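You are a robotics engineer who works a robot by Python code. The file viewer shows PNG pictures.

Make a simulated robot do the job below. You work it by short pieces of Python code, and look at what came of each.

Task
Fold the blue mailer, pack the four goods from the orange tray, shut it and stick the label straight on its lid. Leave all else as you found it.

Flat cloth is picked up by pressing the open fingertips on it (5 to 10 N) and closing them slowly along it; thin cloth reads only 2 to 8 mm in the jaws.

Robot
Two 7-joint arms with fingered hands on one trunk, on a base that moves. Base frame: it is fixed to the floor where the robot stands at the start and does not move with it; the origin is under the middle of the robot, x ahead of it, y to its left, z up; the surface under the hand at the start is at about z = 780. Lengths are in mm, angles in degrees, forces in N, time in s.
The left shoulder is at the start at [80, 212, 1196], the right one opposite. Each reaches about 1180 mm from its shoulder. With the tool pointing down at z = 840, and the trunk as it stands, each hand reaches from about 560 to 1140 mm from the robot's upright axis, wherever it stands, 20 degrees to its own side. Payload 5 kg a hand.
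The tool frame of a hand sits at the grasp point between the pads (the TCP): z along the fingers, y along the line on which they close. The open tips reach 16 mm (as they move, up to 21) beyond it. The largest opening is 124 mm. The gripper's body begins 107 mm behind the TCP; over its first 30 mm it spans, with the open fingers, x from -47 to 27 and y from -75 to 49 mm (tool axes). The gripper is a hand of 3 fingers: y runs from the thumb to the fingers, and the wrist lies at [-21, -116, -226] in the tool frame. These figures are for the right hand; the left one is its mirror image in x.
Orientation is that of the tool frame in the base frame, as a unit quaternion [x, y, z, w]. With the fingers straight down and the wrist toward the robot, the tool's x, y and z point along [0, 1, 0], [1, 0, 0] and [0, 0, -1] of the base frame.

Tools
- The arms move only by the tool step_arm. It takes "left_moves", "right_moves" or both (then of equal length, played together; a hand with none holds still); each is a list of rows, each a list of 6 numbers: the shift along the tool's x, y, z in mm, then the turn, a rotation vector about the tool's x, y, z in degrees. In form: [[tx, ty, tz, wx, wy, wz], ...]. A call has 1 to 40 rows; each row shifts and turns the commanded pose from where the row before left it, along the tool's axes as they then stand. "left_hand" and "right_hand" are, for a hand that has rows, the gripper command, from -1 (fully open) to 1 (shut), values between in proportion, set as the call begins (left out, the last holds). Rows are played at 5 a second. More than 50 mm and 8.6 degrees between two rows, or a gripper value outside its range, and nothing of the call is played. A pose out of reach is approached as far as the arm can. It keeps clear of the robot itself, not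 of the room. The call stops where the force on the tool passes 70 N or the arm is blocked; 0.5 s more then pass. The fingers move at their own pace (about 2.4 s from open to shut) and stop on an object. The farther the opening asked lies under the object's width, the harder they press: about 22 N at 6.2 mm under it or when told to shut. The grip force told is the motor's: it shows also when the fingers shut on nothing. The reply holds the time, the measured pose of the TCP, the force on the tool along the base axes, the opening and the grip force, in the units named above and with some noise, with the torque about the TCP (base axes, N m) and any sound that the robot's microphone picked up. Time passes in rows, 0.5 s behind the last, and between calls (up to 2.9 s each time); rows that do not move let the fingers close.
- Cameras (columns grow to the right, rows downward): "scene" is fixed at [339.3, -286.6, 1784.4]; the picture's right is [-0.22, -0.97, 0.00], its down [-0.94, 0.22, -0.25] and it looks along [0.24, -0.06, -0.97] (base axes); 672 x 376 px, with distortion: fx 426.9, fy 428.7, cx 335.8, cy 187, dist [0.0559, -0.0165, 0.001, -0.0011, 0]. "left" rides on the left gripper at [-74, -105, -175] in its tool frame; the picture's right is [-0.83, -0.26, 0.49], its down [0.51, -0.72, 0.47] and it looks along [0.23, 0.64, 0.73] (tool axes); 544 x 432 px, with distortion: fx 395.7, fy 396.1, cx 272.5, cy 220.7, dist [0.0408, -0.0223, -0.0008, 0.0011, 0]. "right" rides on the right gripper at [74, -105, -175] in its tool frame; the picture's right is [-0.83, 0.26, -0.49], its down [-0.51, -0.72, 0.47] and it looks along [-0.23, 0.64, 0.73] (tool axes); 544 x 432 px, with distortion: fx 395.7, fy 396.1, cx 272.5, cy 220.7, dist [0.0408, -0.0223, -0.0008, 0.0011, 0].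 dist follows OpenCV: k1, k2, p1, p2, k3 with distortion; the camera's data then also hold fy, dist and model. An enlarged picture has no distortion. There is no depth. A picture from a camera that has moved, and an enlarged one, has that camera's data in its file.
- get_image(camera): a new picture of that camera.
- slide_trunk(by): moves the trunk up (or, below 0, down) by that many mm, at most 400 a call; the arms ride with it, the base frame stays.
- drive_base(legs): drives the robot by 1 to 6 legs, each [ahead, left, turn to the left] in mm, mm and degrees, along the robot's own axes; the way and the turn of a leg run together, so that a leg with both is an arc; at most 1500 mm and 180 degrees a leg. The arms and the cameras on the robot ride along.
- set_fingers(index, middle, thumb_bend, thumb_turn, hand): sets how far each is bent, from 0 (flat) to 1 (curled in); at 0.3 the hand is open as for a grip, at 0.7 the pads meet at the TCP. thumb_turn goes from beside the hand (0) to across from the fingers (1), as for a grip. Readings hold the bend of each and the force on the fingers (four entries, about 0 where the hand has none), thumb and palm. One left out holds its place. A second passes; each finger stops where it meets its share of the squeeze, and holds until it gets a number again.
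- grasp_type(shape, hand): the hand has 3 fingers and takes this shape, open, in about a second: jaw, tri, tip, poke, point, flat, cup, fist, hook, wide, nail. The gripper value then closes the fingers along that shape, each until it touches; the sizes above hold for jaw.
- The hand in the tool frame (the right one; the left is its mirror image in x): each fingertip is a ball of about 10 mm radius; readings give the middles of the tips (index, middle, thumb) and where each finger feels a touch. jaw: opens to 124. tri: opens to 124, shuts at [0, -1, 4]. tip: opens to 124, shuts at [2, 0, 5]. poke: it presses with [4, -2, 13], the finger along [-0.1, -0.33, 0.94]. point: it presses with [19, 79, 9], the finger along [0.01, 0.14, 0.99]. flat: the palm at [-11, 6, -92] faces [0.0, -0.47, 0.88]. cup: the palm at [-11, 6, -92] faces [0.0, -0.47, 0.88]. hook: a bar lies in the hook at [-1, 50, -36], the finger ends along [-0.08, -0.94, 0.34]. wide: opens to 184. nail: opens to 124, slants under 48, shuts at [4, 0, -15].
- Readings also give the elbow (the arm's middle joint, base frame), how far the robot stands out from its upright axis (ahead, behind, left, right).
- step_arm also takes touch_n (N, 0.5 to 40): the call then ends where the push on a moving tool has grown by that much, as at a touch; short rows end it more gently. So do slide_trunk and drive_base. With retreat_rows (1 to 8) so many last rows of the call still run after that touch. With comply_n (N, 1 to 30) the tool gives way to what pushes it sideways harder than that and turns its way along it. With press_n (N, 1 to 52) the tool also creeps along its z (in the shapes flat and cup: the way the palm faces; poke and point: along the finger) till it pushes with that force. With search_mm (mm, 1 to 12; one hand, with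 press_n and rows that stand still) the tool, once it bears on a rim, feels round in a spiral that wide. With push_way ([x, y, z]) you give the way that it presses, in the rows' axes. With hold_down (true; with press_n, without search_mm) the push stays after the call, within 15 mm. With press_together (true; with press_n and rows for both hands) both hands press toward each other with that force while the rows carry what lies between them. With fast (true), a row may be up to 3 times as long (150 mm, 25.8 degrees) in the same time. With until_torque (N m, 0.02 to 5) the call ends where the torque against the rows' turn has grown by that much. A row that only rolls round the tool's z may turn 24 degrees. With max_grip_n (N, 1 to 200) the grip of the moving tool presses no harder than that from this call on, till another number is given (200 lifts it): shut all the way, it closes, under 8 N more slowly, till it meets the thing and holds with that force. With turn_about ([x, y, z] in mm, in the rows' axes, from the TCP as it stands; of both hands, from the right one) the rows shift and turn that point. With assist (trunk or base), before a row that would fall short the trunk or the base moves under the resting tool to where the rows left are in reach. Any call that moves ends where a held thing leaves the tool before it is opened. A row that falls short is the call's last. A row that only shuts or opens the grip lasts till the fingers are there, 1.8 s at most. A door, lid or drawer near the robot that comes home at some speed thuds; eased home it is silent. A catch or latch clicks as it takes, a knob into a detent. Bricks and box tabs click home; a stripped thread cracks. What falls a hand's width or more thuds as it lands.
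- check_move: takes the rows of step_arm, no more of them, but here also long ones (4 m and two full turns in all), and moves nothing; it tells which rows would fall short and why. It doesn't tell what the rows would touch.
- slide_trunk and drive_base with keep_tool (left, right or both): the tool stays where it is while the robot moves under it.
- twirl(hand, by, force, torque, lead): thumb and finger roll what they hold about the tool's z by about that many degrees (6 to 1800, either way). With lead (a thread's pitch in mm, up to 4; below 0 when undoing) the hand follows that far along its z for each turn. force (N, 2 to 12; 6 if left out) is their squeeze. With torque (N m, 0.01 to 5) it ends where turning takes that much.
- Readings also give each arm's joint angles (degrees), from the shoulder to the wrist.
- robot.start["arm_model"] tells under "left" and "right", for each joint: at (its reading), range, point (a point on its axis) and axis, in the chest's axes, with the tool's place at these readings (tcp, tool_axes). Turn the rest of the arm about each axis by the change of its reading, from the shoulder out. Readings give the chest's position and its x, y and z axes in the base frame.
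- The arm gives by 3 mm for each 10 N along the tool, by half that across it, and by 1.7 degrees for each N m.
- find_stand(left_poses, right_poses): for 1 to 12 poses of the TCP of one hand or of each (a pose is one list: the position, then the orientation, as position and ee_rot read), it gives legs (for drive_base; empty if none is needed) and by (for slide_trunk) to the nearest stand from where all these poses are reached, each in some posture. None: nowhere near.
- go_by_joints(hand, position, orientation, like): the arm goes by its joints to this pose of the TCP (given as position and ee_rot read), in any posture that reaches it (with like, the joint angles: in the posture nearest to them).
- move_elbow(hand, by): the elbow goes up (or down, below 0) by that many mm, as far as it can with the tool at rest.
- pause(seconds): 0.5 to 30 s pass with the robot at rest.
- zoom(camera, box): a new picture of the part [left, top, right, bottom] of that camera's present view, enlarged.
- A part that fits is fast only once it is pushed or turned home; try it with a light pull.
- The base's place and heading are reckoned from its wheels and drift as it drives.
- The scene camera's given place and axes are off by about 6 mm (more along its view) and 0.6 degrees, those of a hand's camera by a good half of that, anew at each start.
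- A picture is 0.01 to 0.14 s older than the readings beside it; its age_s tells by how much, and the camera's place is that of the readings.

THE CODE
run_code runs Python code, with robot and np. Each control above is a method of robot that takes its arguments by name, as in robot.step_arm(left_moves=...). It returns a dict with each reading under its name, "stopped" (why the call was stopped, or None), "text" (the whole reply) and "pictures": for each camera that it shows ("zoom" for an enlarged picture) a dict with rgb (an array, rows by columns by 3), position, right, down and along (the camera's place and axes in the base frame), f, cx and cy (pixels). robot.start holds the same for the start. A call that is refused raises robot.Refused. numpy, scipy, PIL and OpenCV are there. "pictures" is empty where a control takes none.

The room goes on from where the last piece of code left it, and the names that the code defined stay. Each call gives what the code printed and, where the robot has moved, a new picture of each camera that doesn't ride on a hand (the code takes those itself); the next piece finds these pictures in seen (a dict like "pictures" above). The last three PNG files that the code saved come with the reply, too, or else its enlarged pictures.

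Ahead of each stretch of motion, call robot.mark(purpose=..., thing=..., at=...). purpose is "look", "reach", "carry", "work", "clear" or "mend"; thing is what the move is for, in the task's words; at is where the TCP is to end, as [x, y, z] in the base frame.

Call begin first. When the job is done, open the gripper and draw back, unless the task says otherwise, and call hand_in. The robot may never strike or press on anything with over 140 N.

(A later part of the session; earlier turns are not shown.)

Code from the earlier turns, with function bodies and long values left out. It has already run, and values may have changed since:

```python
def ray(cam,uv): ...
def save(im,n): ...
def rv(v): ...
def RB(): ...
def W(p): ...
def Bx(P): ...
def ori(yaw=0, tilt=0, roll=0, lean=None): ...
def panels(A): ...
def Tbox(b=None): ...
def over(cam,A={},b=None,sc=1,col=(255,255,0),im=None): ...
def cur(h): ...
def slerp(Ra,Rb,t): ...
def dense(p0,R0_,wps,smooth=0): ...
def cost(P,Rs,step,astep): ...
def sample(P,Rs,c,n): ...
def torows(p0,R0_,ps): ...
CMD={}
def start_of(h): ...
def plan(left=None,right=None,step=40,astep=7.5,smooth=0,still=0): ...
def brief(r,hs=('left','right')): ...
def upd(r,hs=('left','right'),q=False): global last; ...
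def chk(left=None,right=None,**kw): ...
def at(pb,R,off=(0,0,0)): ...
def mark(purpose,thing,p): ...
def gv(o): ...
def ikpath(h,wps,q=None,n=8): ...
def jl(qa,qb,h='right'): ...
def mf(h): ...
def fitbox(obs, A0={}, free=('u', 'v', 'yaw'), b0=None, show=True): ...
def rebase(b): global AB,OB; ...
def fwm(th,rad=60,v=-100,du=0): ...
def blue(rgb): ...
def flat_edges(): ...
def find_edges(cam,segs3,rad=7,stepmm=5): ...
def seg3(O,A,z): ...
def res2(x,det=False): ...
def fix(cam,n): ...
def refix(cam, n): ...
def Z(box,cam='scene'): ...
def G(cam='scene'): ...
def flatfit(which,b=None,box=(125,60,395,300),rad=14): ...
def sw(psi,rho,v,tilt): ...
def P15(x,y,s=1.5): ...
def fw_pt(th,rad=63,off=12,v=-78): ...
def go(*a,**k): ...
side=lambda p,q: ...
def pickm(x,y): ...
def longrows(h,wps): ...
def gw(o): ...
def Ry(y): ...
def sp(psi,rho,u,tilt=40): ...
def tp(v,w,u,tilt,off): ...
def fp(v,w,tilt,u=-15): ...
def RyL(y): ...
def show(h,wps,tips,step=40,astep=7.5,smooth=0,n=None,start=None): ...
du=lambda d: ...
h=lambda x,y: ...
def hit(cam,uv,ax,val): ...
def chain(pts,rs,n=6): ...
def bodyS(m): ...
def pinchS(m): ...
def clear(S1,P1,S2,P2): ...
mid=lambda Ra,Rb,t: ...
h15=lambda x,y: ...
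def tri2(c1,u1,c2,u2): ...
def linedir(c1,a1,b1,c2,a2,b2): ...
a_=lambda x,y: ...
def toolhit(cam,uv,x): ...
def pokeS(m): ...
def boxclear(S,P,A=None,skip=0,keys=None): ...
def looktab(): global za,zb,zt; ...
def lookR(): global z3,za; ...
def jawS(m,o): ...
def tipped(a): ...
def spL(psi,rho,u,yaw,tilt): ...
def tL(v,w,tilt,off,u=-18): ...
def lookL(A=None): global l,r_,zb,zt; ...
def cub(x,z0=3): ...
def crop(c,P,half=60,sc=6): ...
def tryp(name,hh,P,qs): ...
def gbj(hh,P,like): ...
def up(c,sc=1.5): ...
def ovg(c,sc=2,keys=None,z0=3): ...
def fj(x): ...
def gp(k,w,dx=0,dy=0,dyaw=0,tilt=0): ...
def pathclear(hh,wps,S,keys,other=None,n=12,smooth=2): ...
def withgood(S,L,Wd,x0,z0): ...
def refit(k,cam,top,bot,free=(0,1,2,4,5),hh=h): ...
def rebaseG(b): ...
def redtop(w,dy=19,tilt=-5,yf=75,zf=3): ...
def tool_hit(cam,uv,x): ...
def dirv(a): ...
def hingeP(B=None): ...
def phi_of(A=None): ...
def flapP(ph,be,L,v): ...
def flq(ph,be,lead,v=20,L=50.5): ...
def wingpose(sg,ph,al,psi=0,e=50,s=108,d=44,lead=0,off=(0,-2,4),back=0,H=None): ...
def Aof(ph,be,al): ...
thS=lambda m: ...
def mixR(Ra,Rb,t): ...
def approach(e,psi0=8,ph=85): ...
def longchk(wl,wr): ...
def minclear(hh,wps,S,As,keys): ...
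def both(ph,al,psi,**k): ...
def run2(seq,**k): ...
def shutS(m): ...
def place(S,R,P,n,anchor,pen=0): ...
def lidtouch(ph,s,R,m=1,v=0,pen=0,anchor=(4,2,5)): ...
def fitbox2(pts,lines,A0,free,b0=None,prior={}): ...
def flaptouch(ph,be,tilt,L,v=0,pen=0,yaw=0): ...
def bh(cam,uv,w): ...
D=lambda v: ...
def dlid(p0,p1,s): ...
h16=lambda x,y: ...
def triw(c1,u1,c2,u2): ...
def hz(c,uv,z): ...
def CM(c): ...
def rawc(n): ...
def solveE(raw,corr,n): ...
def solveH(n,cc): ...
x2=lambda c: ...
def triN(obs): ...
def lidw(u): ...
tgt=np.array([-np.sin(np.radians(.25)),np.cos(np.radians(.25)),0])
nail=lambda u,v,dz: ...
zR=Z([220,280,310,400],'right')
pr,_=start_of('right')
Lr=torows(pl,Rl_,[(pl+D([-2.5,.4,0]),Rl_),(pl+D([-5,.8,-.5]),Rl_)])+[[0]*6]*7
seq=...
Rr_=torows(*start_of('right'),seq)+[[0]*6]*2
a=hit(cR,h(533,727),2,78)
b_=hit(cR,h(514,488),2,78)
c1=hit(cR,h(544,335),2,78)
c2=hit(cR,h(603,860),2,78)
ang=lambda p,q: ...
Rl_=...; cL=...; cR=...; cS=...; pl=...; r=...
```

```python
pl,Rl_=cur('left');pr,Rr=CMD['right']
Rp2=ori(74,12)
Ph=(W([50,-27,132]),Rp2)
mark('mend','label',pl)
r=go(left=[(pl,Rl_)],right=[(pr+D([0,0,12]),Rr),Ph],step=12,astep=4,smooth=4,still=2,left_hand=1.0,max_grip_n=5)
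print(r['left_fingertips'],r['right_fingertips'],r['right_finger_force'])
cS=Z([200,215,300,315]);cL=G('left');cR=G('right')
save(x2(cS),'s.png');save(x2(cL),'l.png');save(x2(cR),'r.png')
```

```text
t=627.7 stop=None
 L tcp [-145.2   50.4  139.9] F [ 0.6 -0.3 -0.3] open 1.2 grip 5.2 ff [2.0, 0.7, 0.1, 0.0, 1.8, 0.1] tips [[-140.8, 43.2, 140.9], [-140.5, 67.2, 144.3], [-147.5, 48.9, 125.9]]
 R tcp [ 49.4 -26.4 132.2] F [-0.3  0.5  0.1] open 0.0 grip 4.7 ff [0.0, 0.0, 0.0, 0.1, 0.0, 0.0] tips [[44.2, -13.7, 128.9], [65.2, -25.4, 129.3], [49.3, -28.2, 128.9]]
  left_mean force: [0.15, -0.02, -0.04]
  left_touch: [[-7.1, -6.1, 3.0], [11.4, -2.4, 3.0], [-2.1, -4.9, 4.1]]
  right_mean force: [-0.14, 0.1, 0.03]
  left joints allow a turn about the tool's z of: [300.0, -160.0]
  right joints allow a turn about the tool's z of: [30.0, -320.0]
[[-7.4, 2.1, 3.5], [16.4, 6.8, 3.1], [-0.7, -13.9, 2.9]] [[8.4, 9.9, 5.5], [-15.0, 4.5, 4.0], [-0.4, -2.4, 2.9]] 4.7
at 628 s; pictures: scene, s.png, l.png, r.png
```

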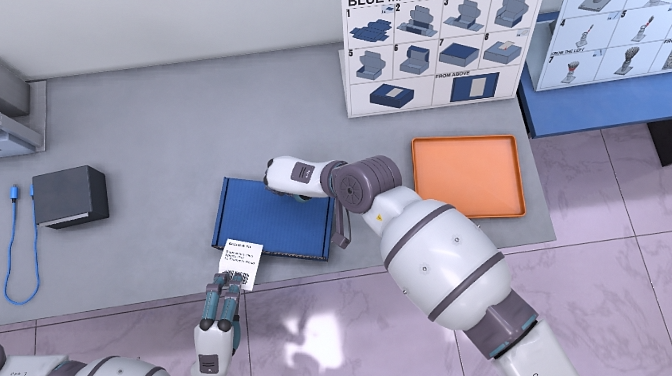

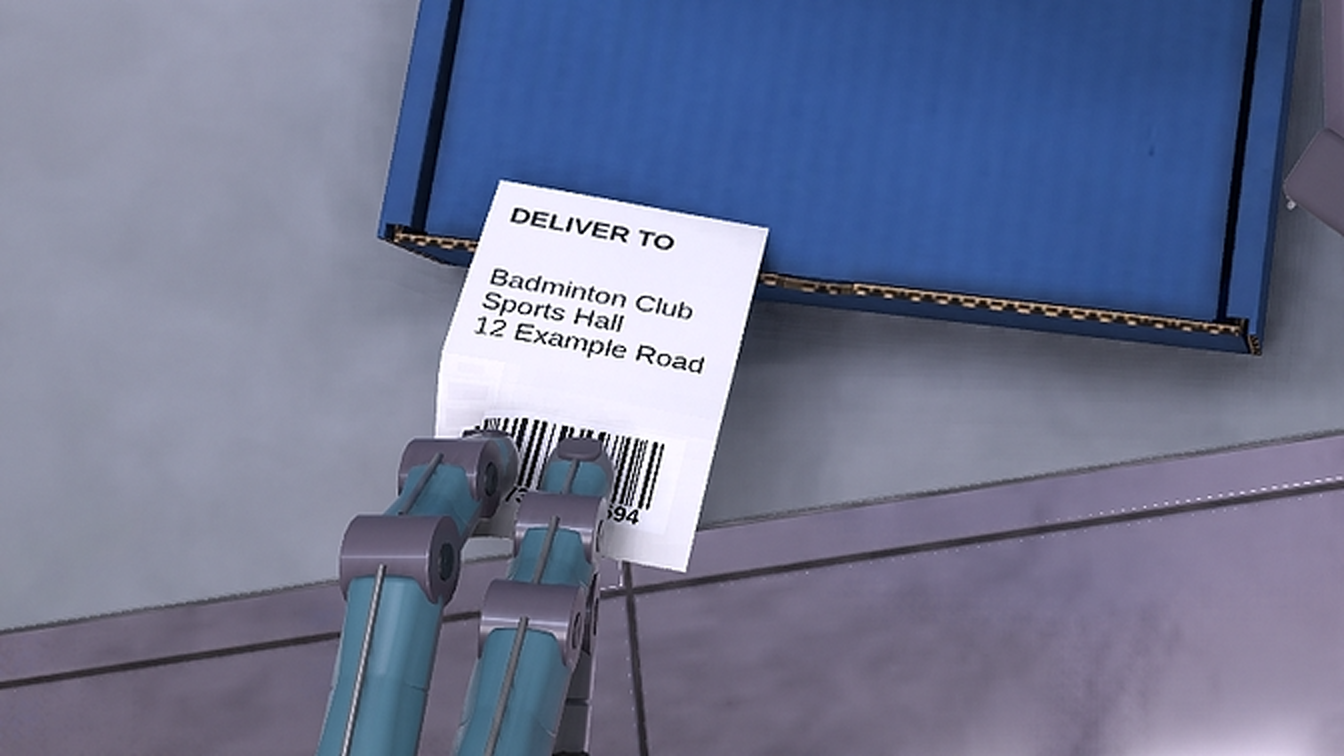

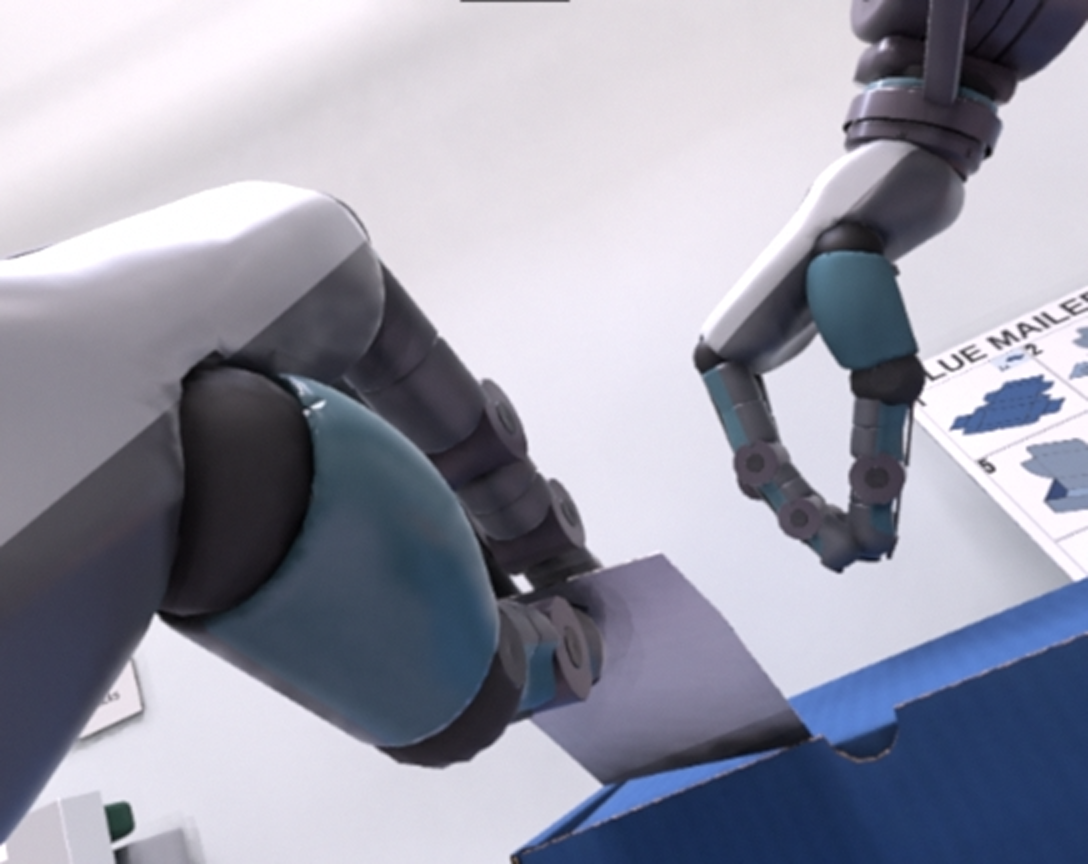

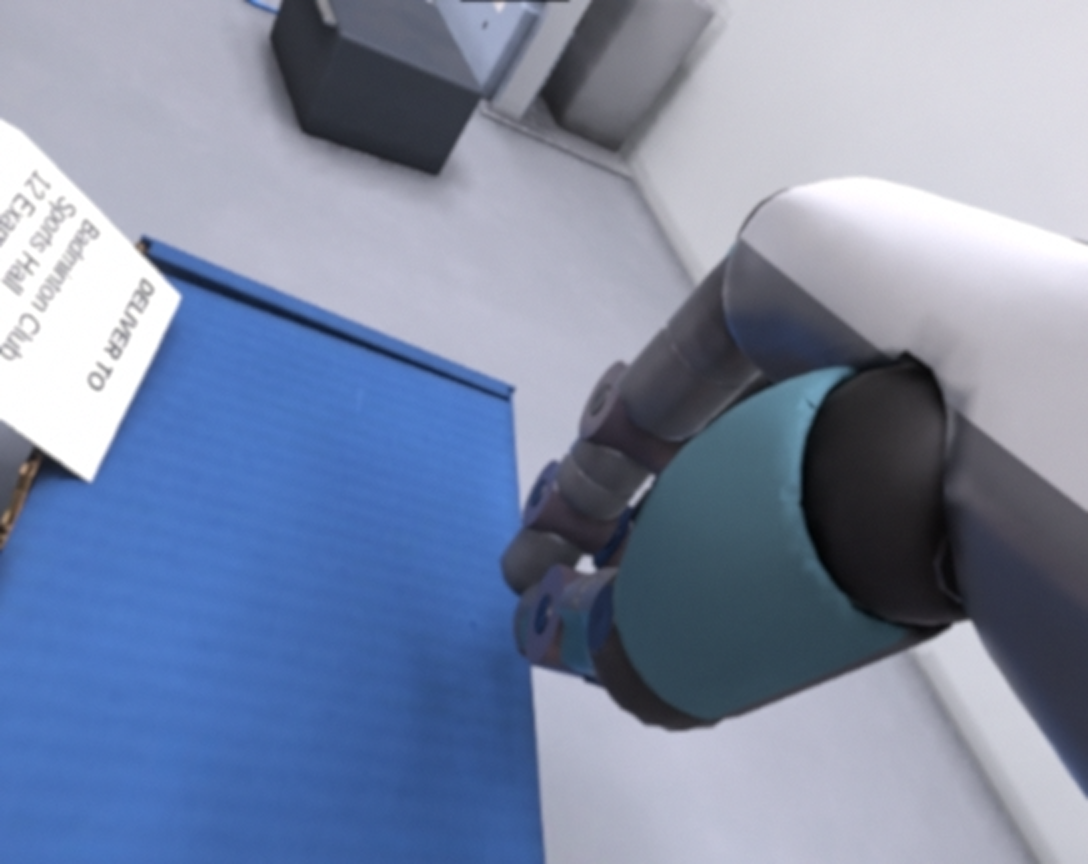

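```python
FL,e1=triN([(cS,h(499,180)),(cL,h(604,782)),(cR,h(182,297))]);FR,e2=triN([(cS,h(769,228)),(cR,h(91,483))]);NR,e3=triN([(cS,h(686,572)),(cL,h(663,553))])
print(FL,e1,FR,e2,NR,e3);d=FL-FR;print(np.linalg.norm(d),np.linalg.norm(FR-NR),'yaw',np.degrees(np.arctan2(-d[0],d[1])),'roll',np.degrees(np.arcsin(d[2]/np.linalg.norm(d))))
print(triN([(cS,h(499,180)),(cR,h(182,297))]))
# near edge direction from the left camera: the line through these two points
p,R=cur('left');print(Bx(p))
n1=np.cross(ray(cL,h(663,553)),ray(cL,h(570,578)));n2=np.cross(ray(cS,h(499,180)),ray(cS,h(769,228)));e=np.cross(n1,n2);e=RB().T@e/np.linalg.norm(e);e*=np.sign(e[1]);print(e,np.degrees(np.arcsin(e[[0,2]])))
```

```text
[-59.16  91.72  83.65] [0.8, 0.3, 0.8] [-62.98  16.88  69.06] [0.3, 0.3] [-160.02   12.54  132.93] [0.2, 0.2]
76.34420030780036 116.2529508500502 yaw -2.920481202708008 roll 11.02112506022815
(array([-59.11,  92.38,  82.41]), [0.7, 0.7])
[-145.15   50.37  139.85]
[0.04 0.98 0.19] [ 2.53 11.18]
at 628 s; pictures: none, as the robot has not moved
```

```python
def levelrot(e):
    e=e/np.linalg.norm(e);ax=np.cross(e,tgt);return rv(ax/np.linalg.norm(ax)*np.degrees(np.arcsin(np.linalg.norm(ax))))
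Rc=levelrot(np.array([.046,.98,.19]));p,R=cur('left');pb=Bx(p)
Rt=rv([0,8,0])@Rc;Rlay=RB()@Rt@RB().T@R
NRc=np.array([-160,12.5,132.9]);nearmid=NRc+38.3*np.array([.046,.98,.19]);rel=Rt@(nearmid-pb);print('near mid rel',rel.round(1),(RB().T@Rlay).round(2))
Pm=(W([-14,-20-rel[1],163]),Rlay)
wl=[(W([-140,46,163]),mid(R,Rlay,.45)),(W([-80,5,170]),Rlay),Pm]
Ph2=(W([62,-27,132]),Rp2)
print(clear(thS(-1),Pm,thS(1),cur('right')),clear(thS(-1),Pm,thS(1),Ph2))
Pf=(W([-27.6,-20-rel[1],122.5]),Rlay);Pp=(W([35,-26,92]),Rp2)
print(clear(thS(-1),Pf,thS(1),Pp),boxclear(jawS(-1,10),Pf,keys=['F','Lid']))
chk(left=wl,step=25,smooth=15)
```

```text
near mid rel [-12.9  -0.9   2.3] [[-0.13  0.48  0.87]
 [ 0.97  0.25  0.  ]
 [-0.22  0.84 -0.49]]
(np.float64(34.9), array([-8., 10.,  4.]), array([  0., -37., -45.])) (np.float64(44.2), array([-8., 10.,  4.]), array([  0., -37., -45.]))
(np.float64(33.9), array([-8., 10.,  4.]), array([  0., -37., -45.])) {'F': (17, 44), 'Lid': (21, 44)}
every row is in reach
left fingertips at the last pose, as now bent (base frame): [[522.0, -203.0, 944.0], [529.0, -179.0, 942.0], [514.0, -197.0, 930.0]]
at 628 s; pictures: scene
```

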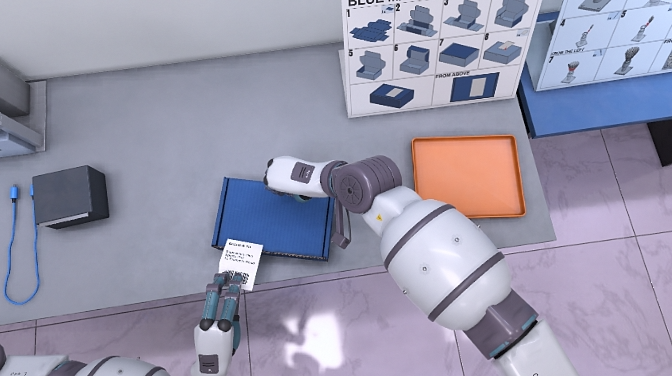

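```python
mark('mend','label',Pm[0])
r=go(left=wl,step=22,smooth=15,still=1)
print(r['left_fingertips'])
cS=Z([225,170,325,270]);cL=G('left');cR=G('right')
save(x2(cS),'s.png');save(x2(cL),'l.png');save(x2(cR),'r.png')
```

```text
!! left off by [-1.1  0.3 -2.1], 0.2 deg
t=630.5 stop=None
 L tcp [-15.1 -18.8 160.9] F [-0.7 -0.7  0.4] open 0.4 grip 4.9 ff [2.2, 0.6, 0.0, 0.0, 2.0, 0.0] tips [[-9.5, -27.0, 162.1], [-11.2, -1.2, 161.6], [-19.2, -22.9, 148.0]]
  left_touch: [[-7.1, -5.9, 4.4], [12.1, -2.2, 4.0], [-2.7, -4.8, 4.5]]
  left joints allow a turn about the tool's z of: [340.0, -120.0]
[[-8.9, 1.6, 4.3], [16.4, 6.8, 3.1], [-0.7, -13.9, 2.9]]
at 630 s; pictures: scene, s.png, l.png, r.png
```

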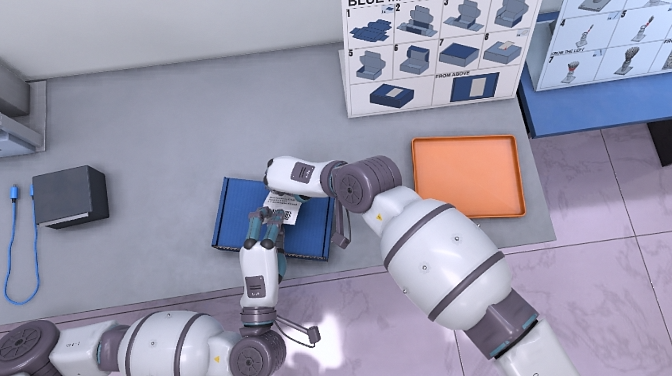

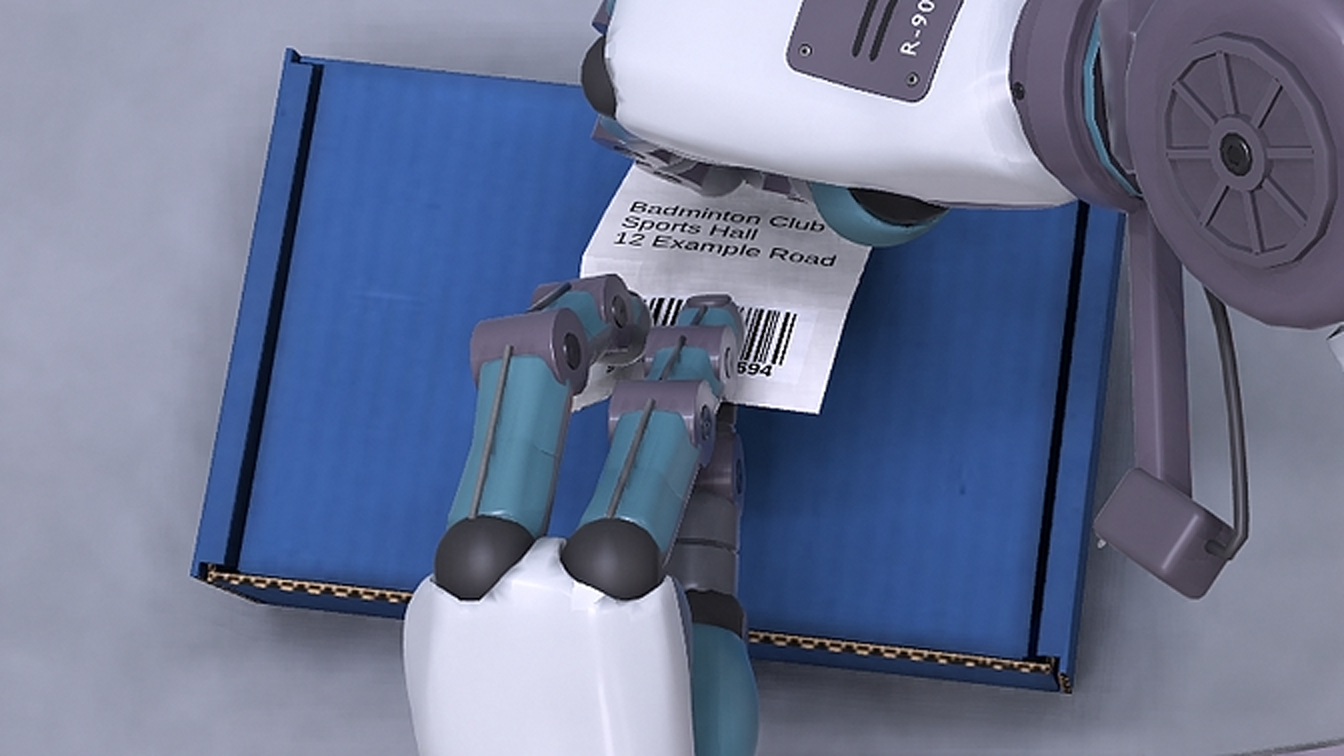

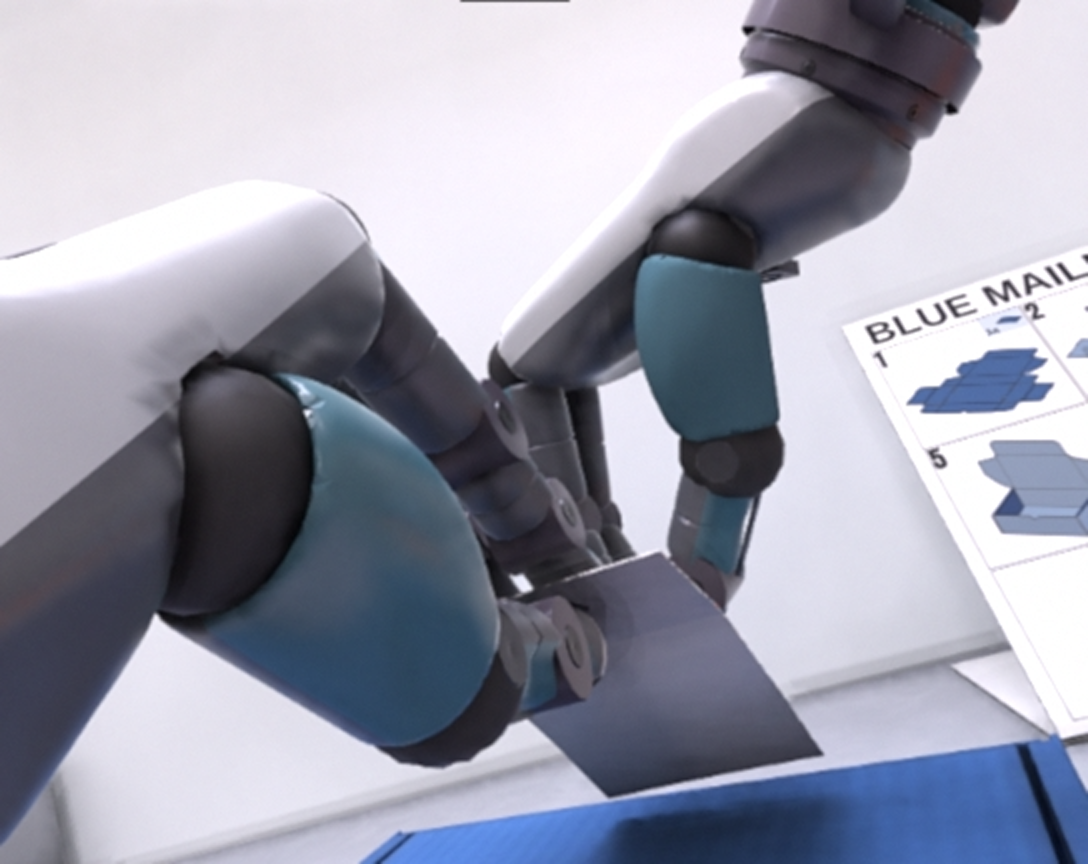

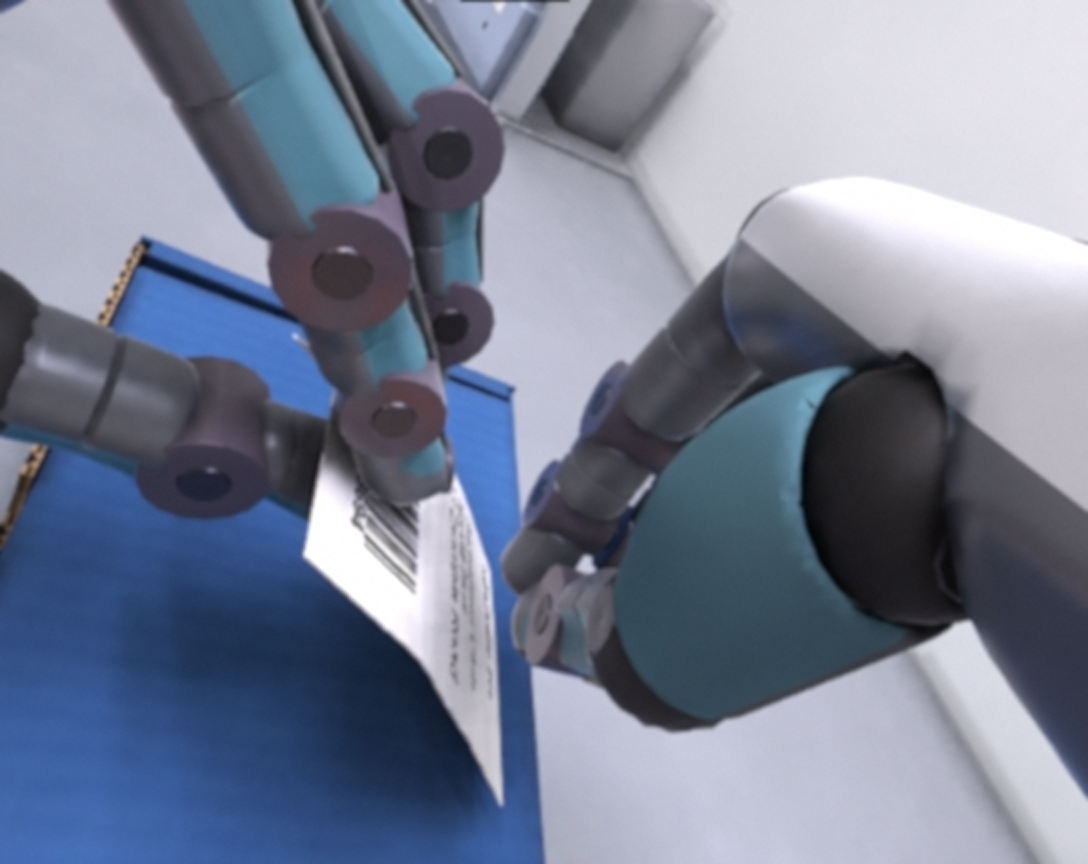

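```python
FL,e1=triN([(cL,h(609,796)),(cR,h(492,575))]);FR,e2=triN([(cL,h(823,755)),(cR,h(502,807))]);NR,e3=triN([(cS,h(819,414)),(cL,h(664,552)),(cR,h(304,555))]);K2,e4=triN([(cL,h(723,613)),(cR,h(420,660))])
print(FL,e1,FR,e2,NR,e3,K2,e4);d=FL-FR;print(np.linalg.norm(d),np.linalg.norm(FR-NR),'yaw',np.degrees(np.arctan2(-d[0],d[1])),'roll',np.degrees(np.arcsin(d[2]/np.linalg.norm(d))))
# direction from the vanishing geometry: planes of cross edges in three cameras
Ns=[np.cross(ray(c,h(*a)),ray(c,h(*b_))) for c,a,b_ in[(cL,(609,796),(823,755)),(cL,(570,576),(664,552)),(cR,(492,575),(502,807)),(cS,(574,395),(819,414)),(cS,(617,246),(835,267))]]
Ns=np.array([n/np.linalg.norm(n) for n in Ns]);e=RB().T@np.linalg.svd(Ns[[0,1,2]])[2][-1];e*=np.sign(e[1]);print(np.degrees(np.arcsin(e[[0,2]])))
zS=Z([255,190,305,235]);save(x2(zS),'s.png')
for a,b_ in[((392,833),(1027,744))]:
    n=np.cross(ray(cL,h(*a)),ray(cL,h(*b_)));n=RB().T@n/np.linalg.norm(n);print('hinge dir residual in left cam',np.degrees(np.arcsin(n[1])))
n=np.cross(ray(cR,h(513,400)),ray(cR,h(544,860)));n=RB().T@n/np.linalg.norm(n);print('hinge residual right cam',np.degrees(np.arcsin(n[1])))
print([np.degrees(np.arcsin((RB().T@n)[1])).round(2) for n in Ns],[(RB().T@n).round(2) for n in Ns])
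```

```text
[61.69 16.7  81.46] [1.6, 1.6] [ 60.59 -60.86  84.67] [1.9, 1.9] [-25.82 -56.66 164.17] [0.9, 0.5, 1.1] [  7.97 -57.55 142.18] [1.4, 1.4]
77.63458781896624 117.49468458922708 yaw -0.8090087802131464 roll -2.368597798531997
[-1.07 -0.03]
hinge dir residual in left cam 0.3627573893196724
hinge residual right cam 0.0327152422557037
[np.float64(-1.9), np.float64(1.14), np.float64(-0.46), np.float64(-1.91), np.float64(-0.76)] [array([-0.31, -0.03, -0.95]), array([-0.06,  0.02, -1.  ]), array([-0.86, -0.01, -0.51]), array([-0.99, -0.03, -0.16]), array([-0.98, -0.01, -0.2 ])]
at 630 s; pictures: s.png
```

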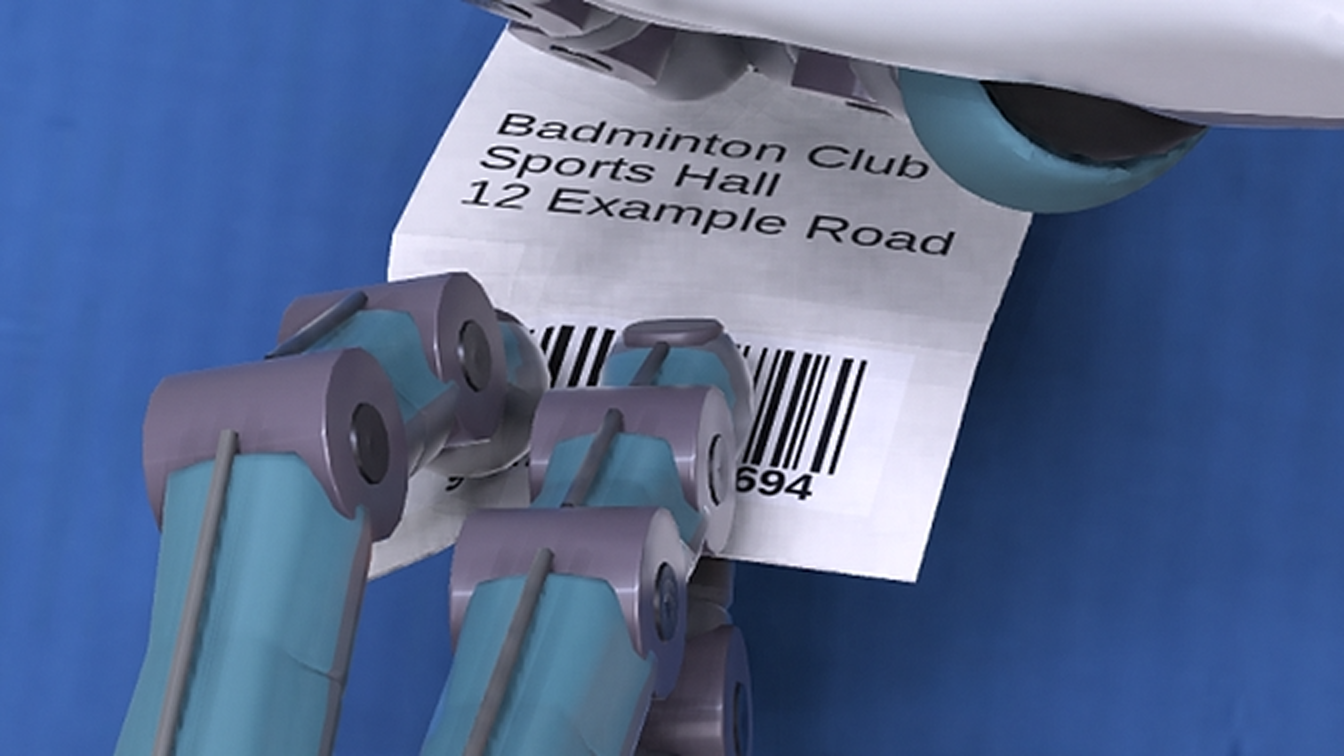

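```python
pl,Rl_=CMD['left'];Rlay=RB()@rv([1.2,0,1.0])@RB().T@Rl_
wl=[(W([-15.5,-20.3,156]),Rlay),(W([-24,-20.5,142]),Rlay),(W([-31.5,-20.5,130]),Rlay),(W([-36,-20.5,122.5]),Rlay)]
wr_=[(W([46,-26,127]),Rp2),(W([36,-26,110]),Rp2)]
mark('mend','label',wl[-1][0])
r=go(left=wl,right=wr_,step=6.5,astep=4,smooth=4,still=1)
cS=Z([225,170,325,270]);cL=G('left');cR=G('right')
save(x2(cS),'s.png');save(x2(cL),'l.png');save(x2(cR),'r.png')
```

```text
!! left off by [-1.   0.1 -1.8], 0.3 deg
t=632.8 stop=None
 L tcp [-37.  -20.4 120.8] F [ 0.2  1.  -0.8] open 0.0 grip 4.9 ff [3.1, 0.7, 0.1, 0.0, 2.8, 0.0] tips [[-31.7, -28.0, 122.2], [-33.4, -2.8, 121.7], [-41.0, -24.4, 107.7]]
 R tcp [ 35.8 -25.8 109.9] F [0.3 0.3 0. ] open 0.0 grip 4.8 ff [0.0, 0.1, 0.0, 0.0, 0.0, 0.0] tips [[29.3, -14.6, 106.4], [51.9, -25.8, 107.0], [35.3, -29.3, 107.1]]
  left_touch: [[-5.5, -6.2, 3.7], [11.7, -2.0, 4.0], [-3.1, -5.2, 4.0]]
  left joints allow a turn about the tool's z of: [340.0, -140.0]
  right joints allow a turn about the tool's z of: [30.0, -320.0]
at 633 s; pictures: scene, s.png, l.png, r.png
```

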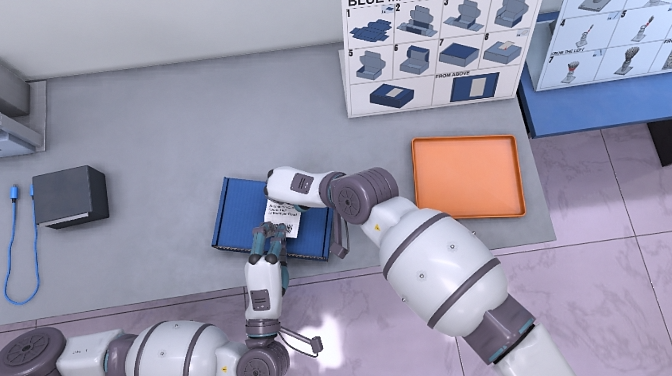

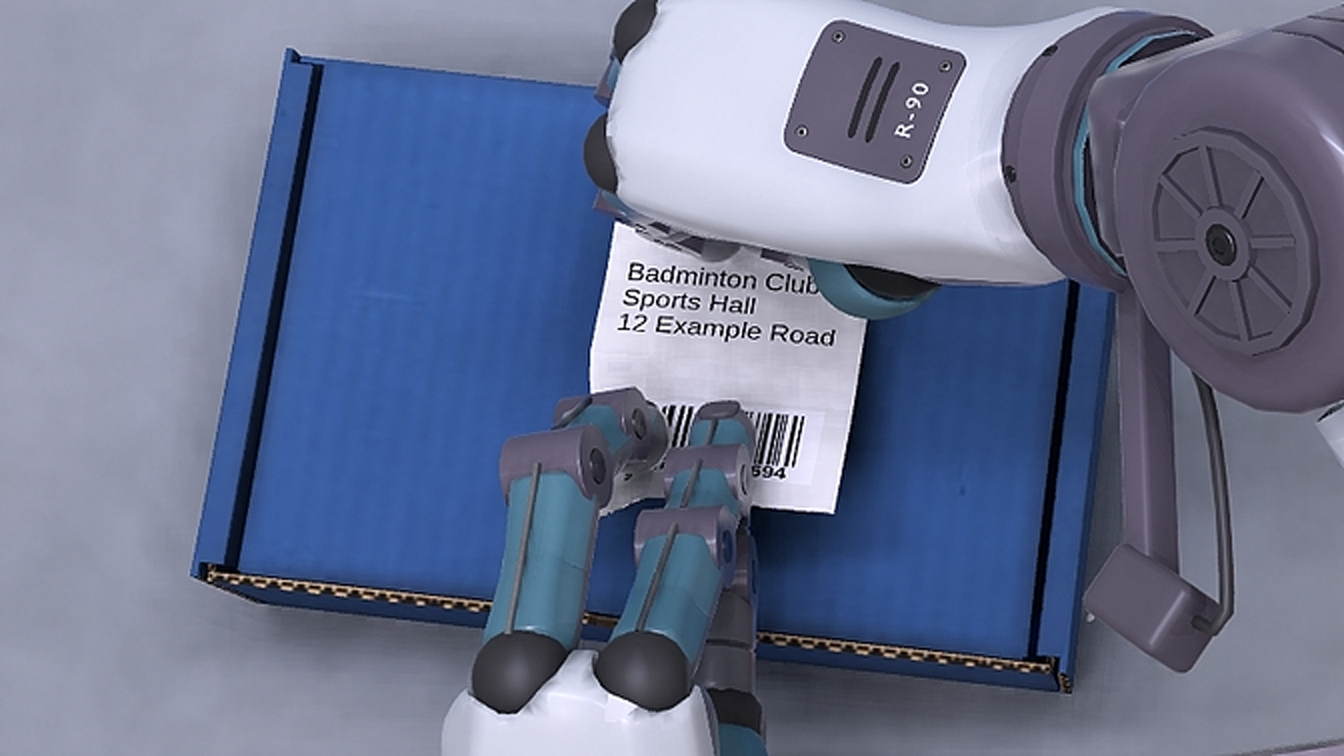

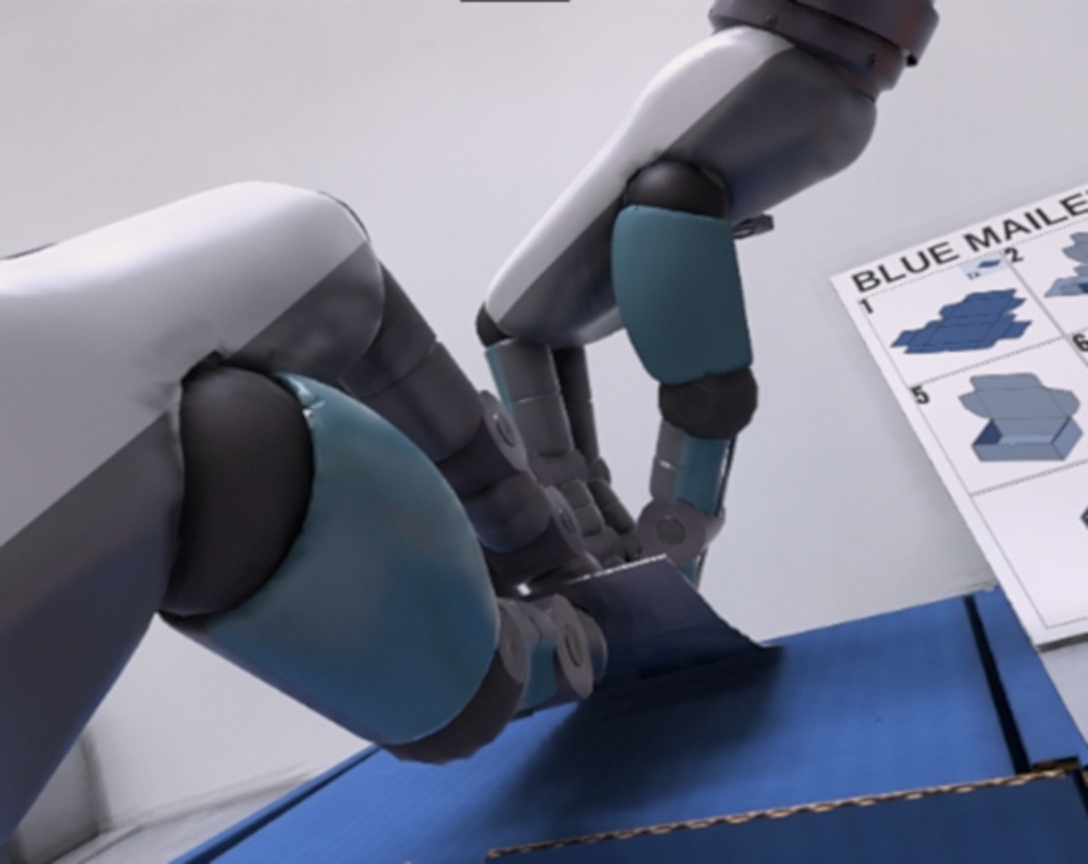

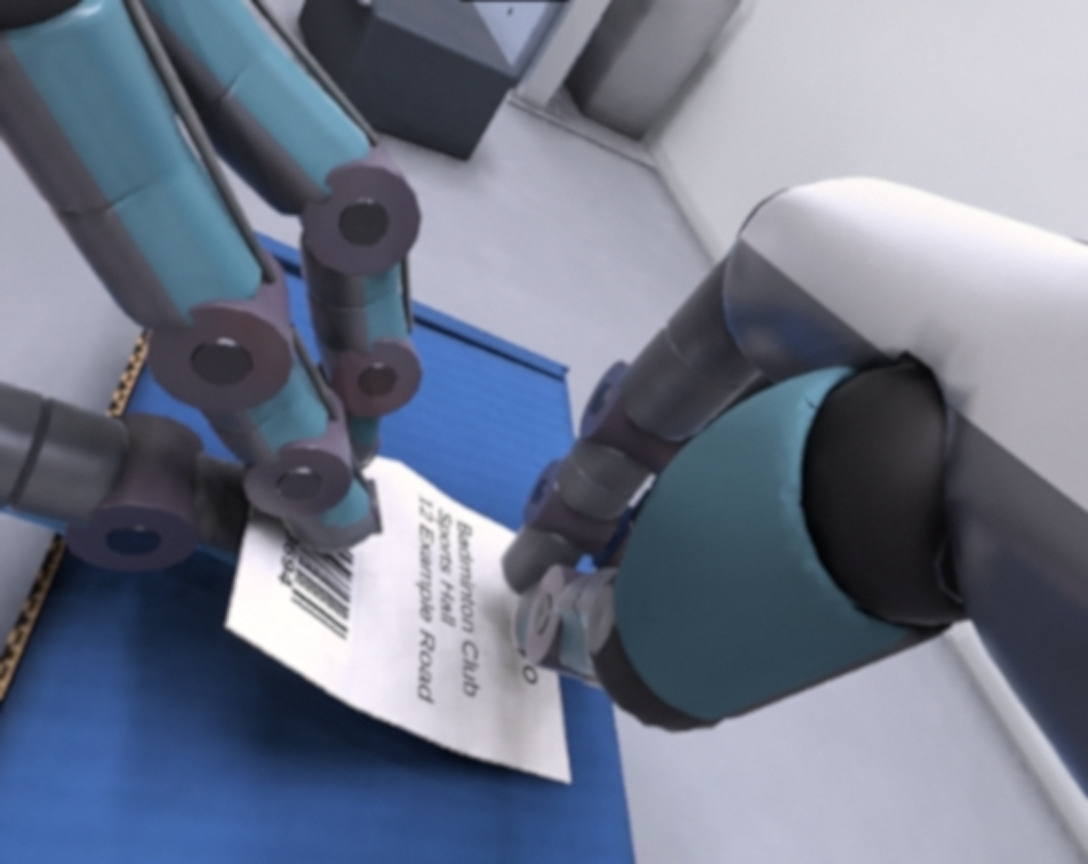

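```python
zR=Z([200,310,330,413],'right');save(x2(zR),'r.png')
zS=Z([255,192,305,240]);save(x2(zS),'s.png')
a=hit(cR,h(570,783),2,78);b_=hit(cR,h(559,678),2,78);c1=hit(cR,h(568,380),2,78);c2=hit(cR,h(634,860),2,78)
print(a,b_,c1,c2,ang(b_,a),ang(c1,c2))
print(triN([(cS,h(834,514)),(cL,h(666,557)),(cR,h(225,628))]),triN([(cL,h(785,646)),(cR,h(570,783))]),triN([(cS,h(589,362)),(cR,h(402,461))]))
```

```text
[ 58.8 -60.8  78. ] [ 58.3 -30.6  78. ] [ 77.5 110.9  78. ] [ 77.1 -78.   78. ] 0.95 -0.12
(array([-45.88, -59.63, 120.86]), [1.0, 1.9, 2.6]) (array([ 62.06, -56.2 ,  73.66]), [2.4, 2.4]) (array([-5.56, 17.73, 94.75]), [3.1, 3.1])
at 633 s; pictures: r.png, s.png
```

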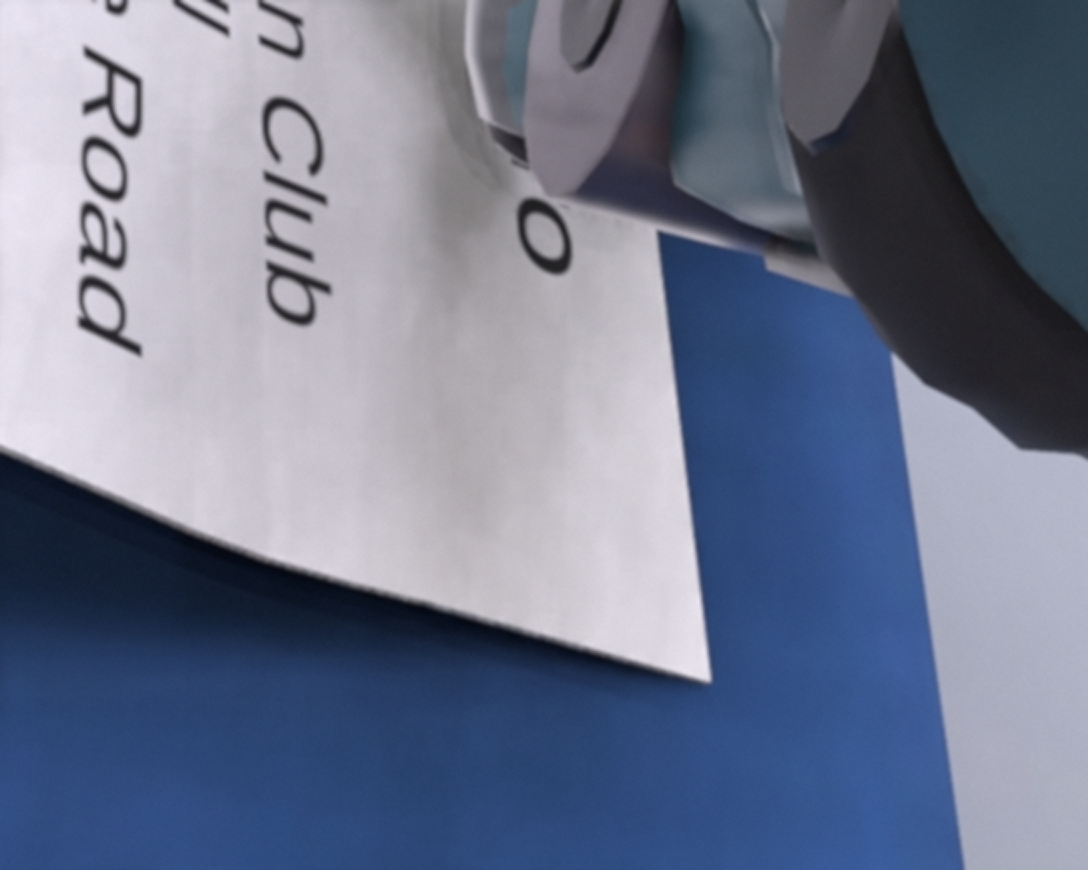

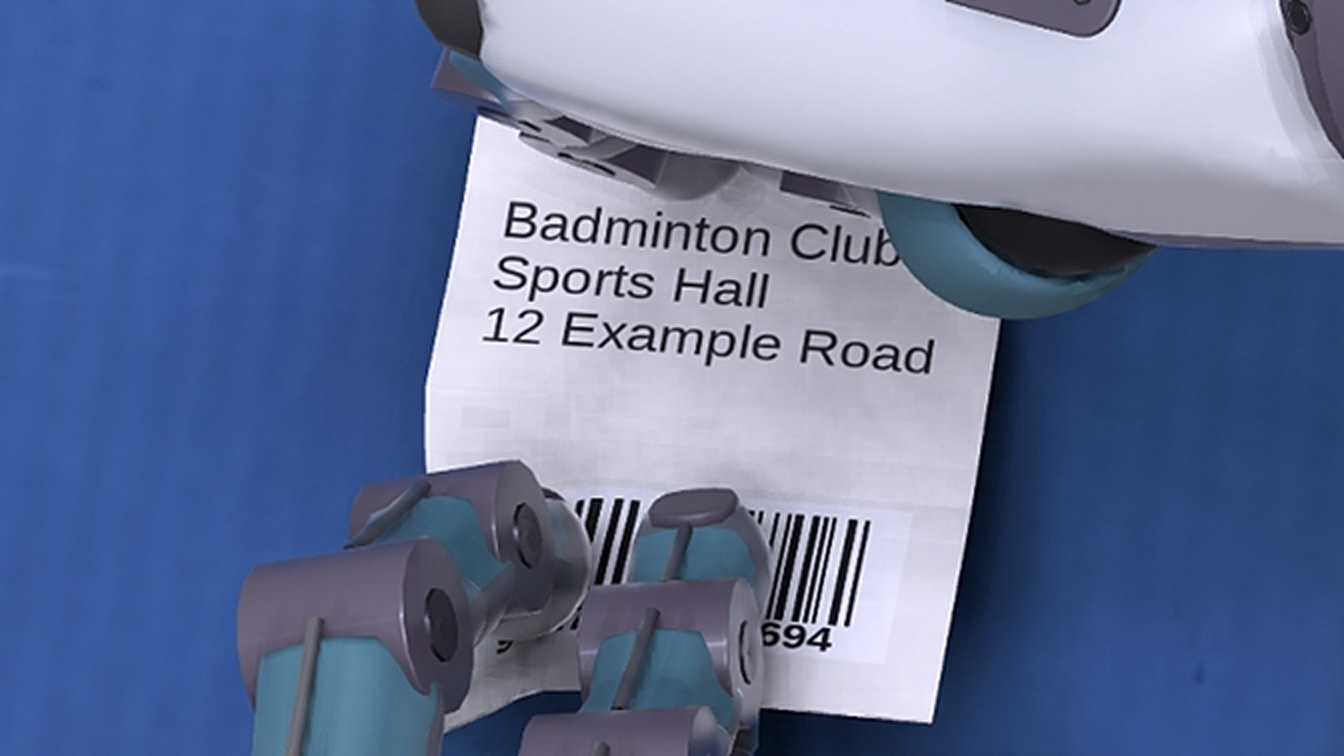

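```python
print(ang(hit(zR,h(659,233),2,78),hit(zR,h(711,683),2,78)),ang(hit(zR,h(892,357),2,78),hit(zR,h(964,868),2,78)))
Pp=(W([34.5,-26,85]),Rp2)
mark('work','label',Pp[0])
r=go(right=[(W([35,-26,103]),Rp2)],step=4,max_grip_n=200,q=True)
pl,Rl_=CMD['left'];Rl2=RB()@rv([0,0,-1.2])@RB().T@Rl_
Ls=[(pl+D(d_),R_) for d_,R_ in[([0,1,0],mid(Rl_,Rl2,.5)),([0,2,0],Rl2),([.5,2,0],Rl2),([2,2,0],Rl2),([4,2,0],Rl2),([5,2,0],Rl2),([5,2,0],Rl2),([5,2,0],Rl2)]]
Rs_=[(W([34.5,-26,w_]),Rp2) for w_ in(101,99,96.5,94.5,92.5,90,87.5,85)]
r=robot.step_arm(left_moves=torows(pl,Rl_,Ls)+[[0]*6]*4,right_moves=torows(*start_of('right'),Rs_)+[[0]*6]*4);upd(r)
if r['stopped']: CMD.clear()
else: CMD['left']=Ls[-1];CMD['right']=Rs_[-1]
print([(k,(RB().T@np.array(r[k])).round(1)) for k in r if 'mean' in k])
cS=Z([225,170,325,270]);cL=G('left');cR=G('right')
save(x2(cS),'s.png');save(x2(cL),'l.png');save(x2(cR),'r.png')
```

```text
1.47 0.16
t=637.5 stop=None
 L tcp [-32.5 -18.5 121.2] F [-1.4 -0.7  1.7] open 0.0 grip 5.7 ff [3.8, 1.0, 0.0, 0.0, 3.9, 0.0] tips [[-28.5, -26.1, 121.7], [-28.1, -1.4, 120.0], [-36.7, -21.7, 107.7]]
 R tcp [ 33.  -26.9  91.2] F [-0.3 -1.5  9.9] open 0.0 grip 22.1 ff [0.0, 0.0, 0.1, 0.1, 0.0, 0.1] tips [[25.8, -14.9, 88.0], [49.1, -26.7, 87.6], [32.2, -27.1, 89.9]]
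  left_mean force: [0.07, 0.05, -0.19]
  left_touch: [[-5.6, -6.5, 3.9], [12.4, -1.7, 4.8], [-2.2, -6.4, 2.3]]
  right_mean force: [-1.16, -1.45, 10.64]
  left joints allow a turn about the tool's z of: [340.0, -140.0]
  right joints allow a turn about the tool's z of: [30.0, -330.0]
[('left_mean force', array([ 0. ,  0.1, -0.2])), ('right_mean force', array([-0.6, -1.8, 10.6]))]
at 637 s; pictures: scene, s.png, l.png, r.png
```

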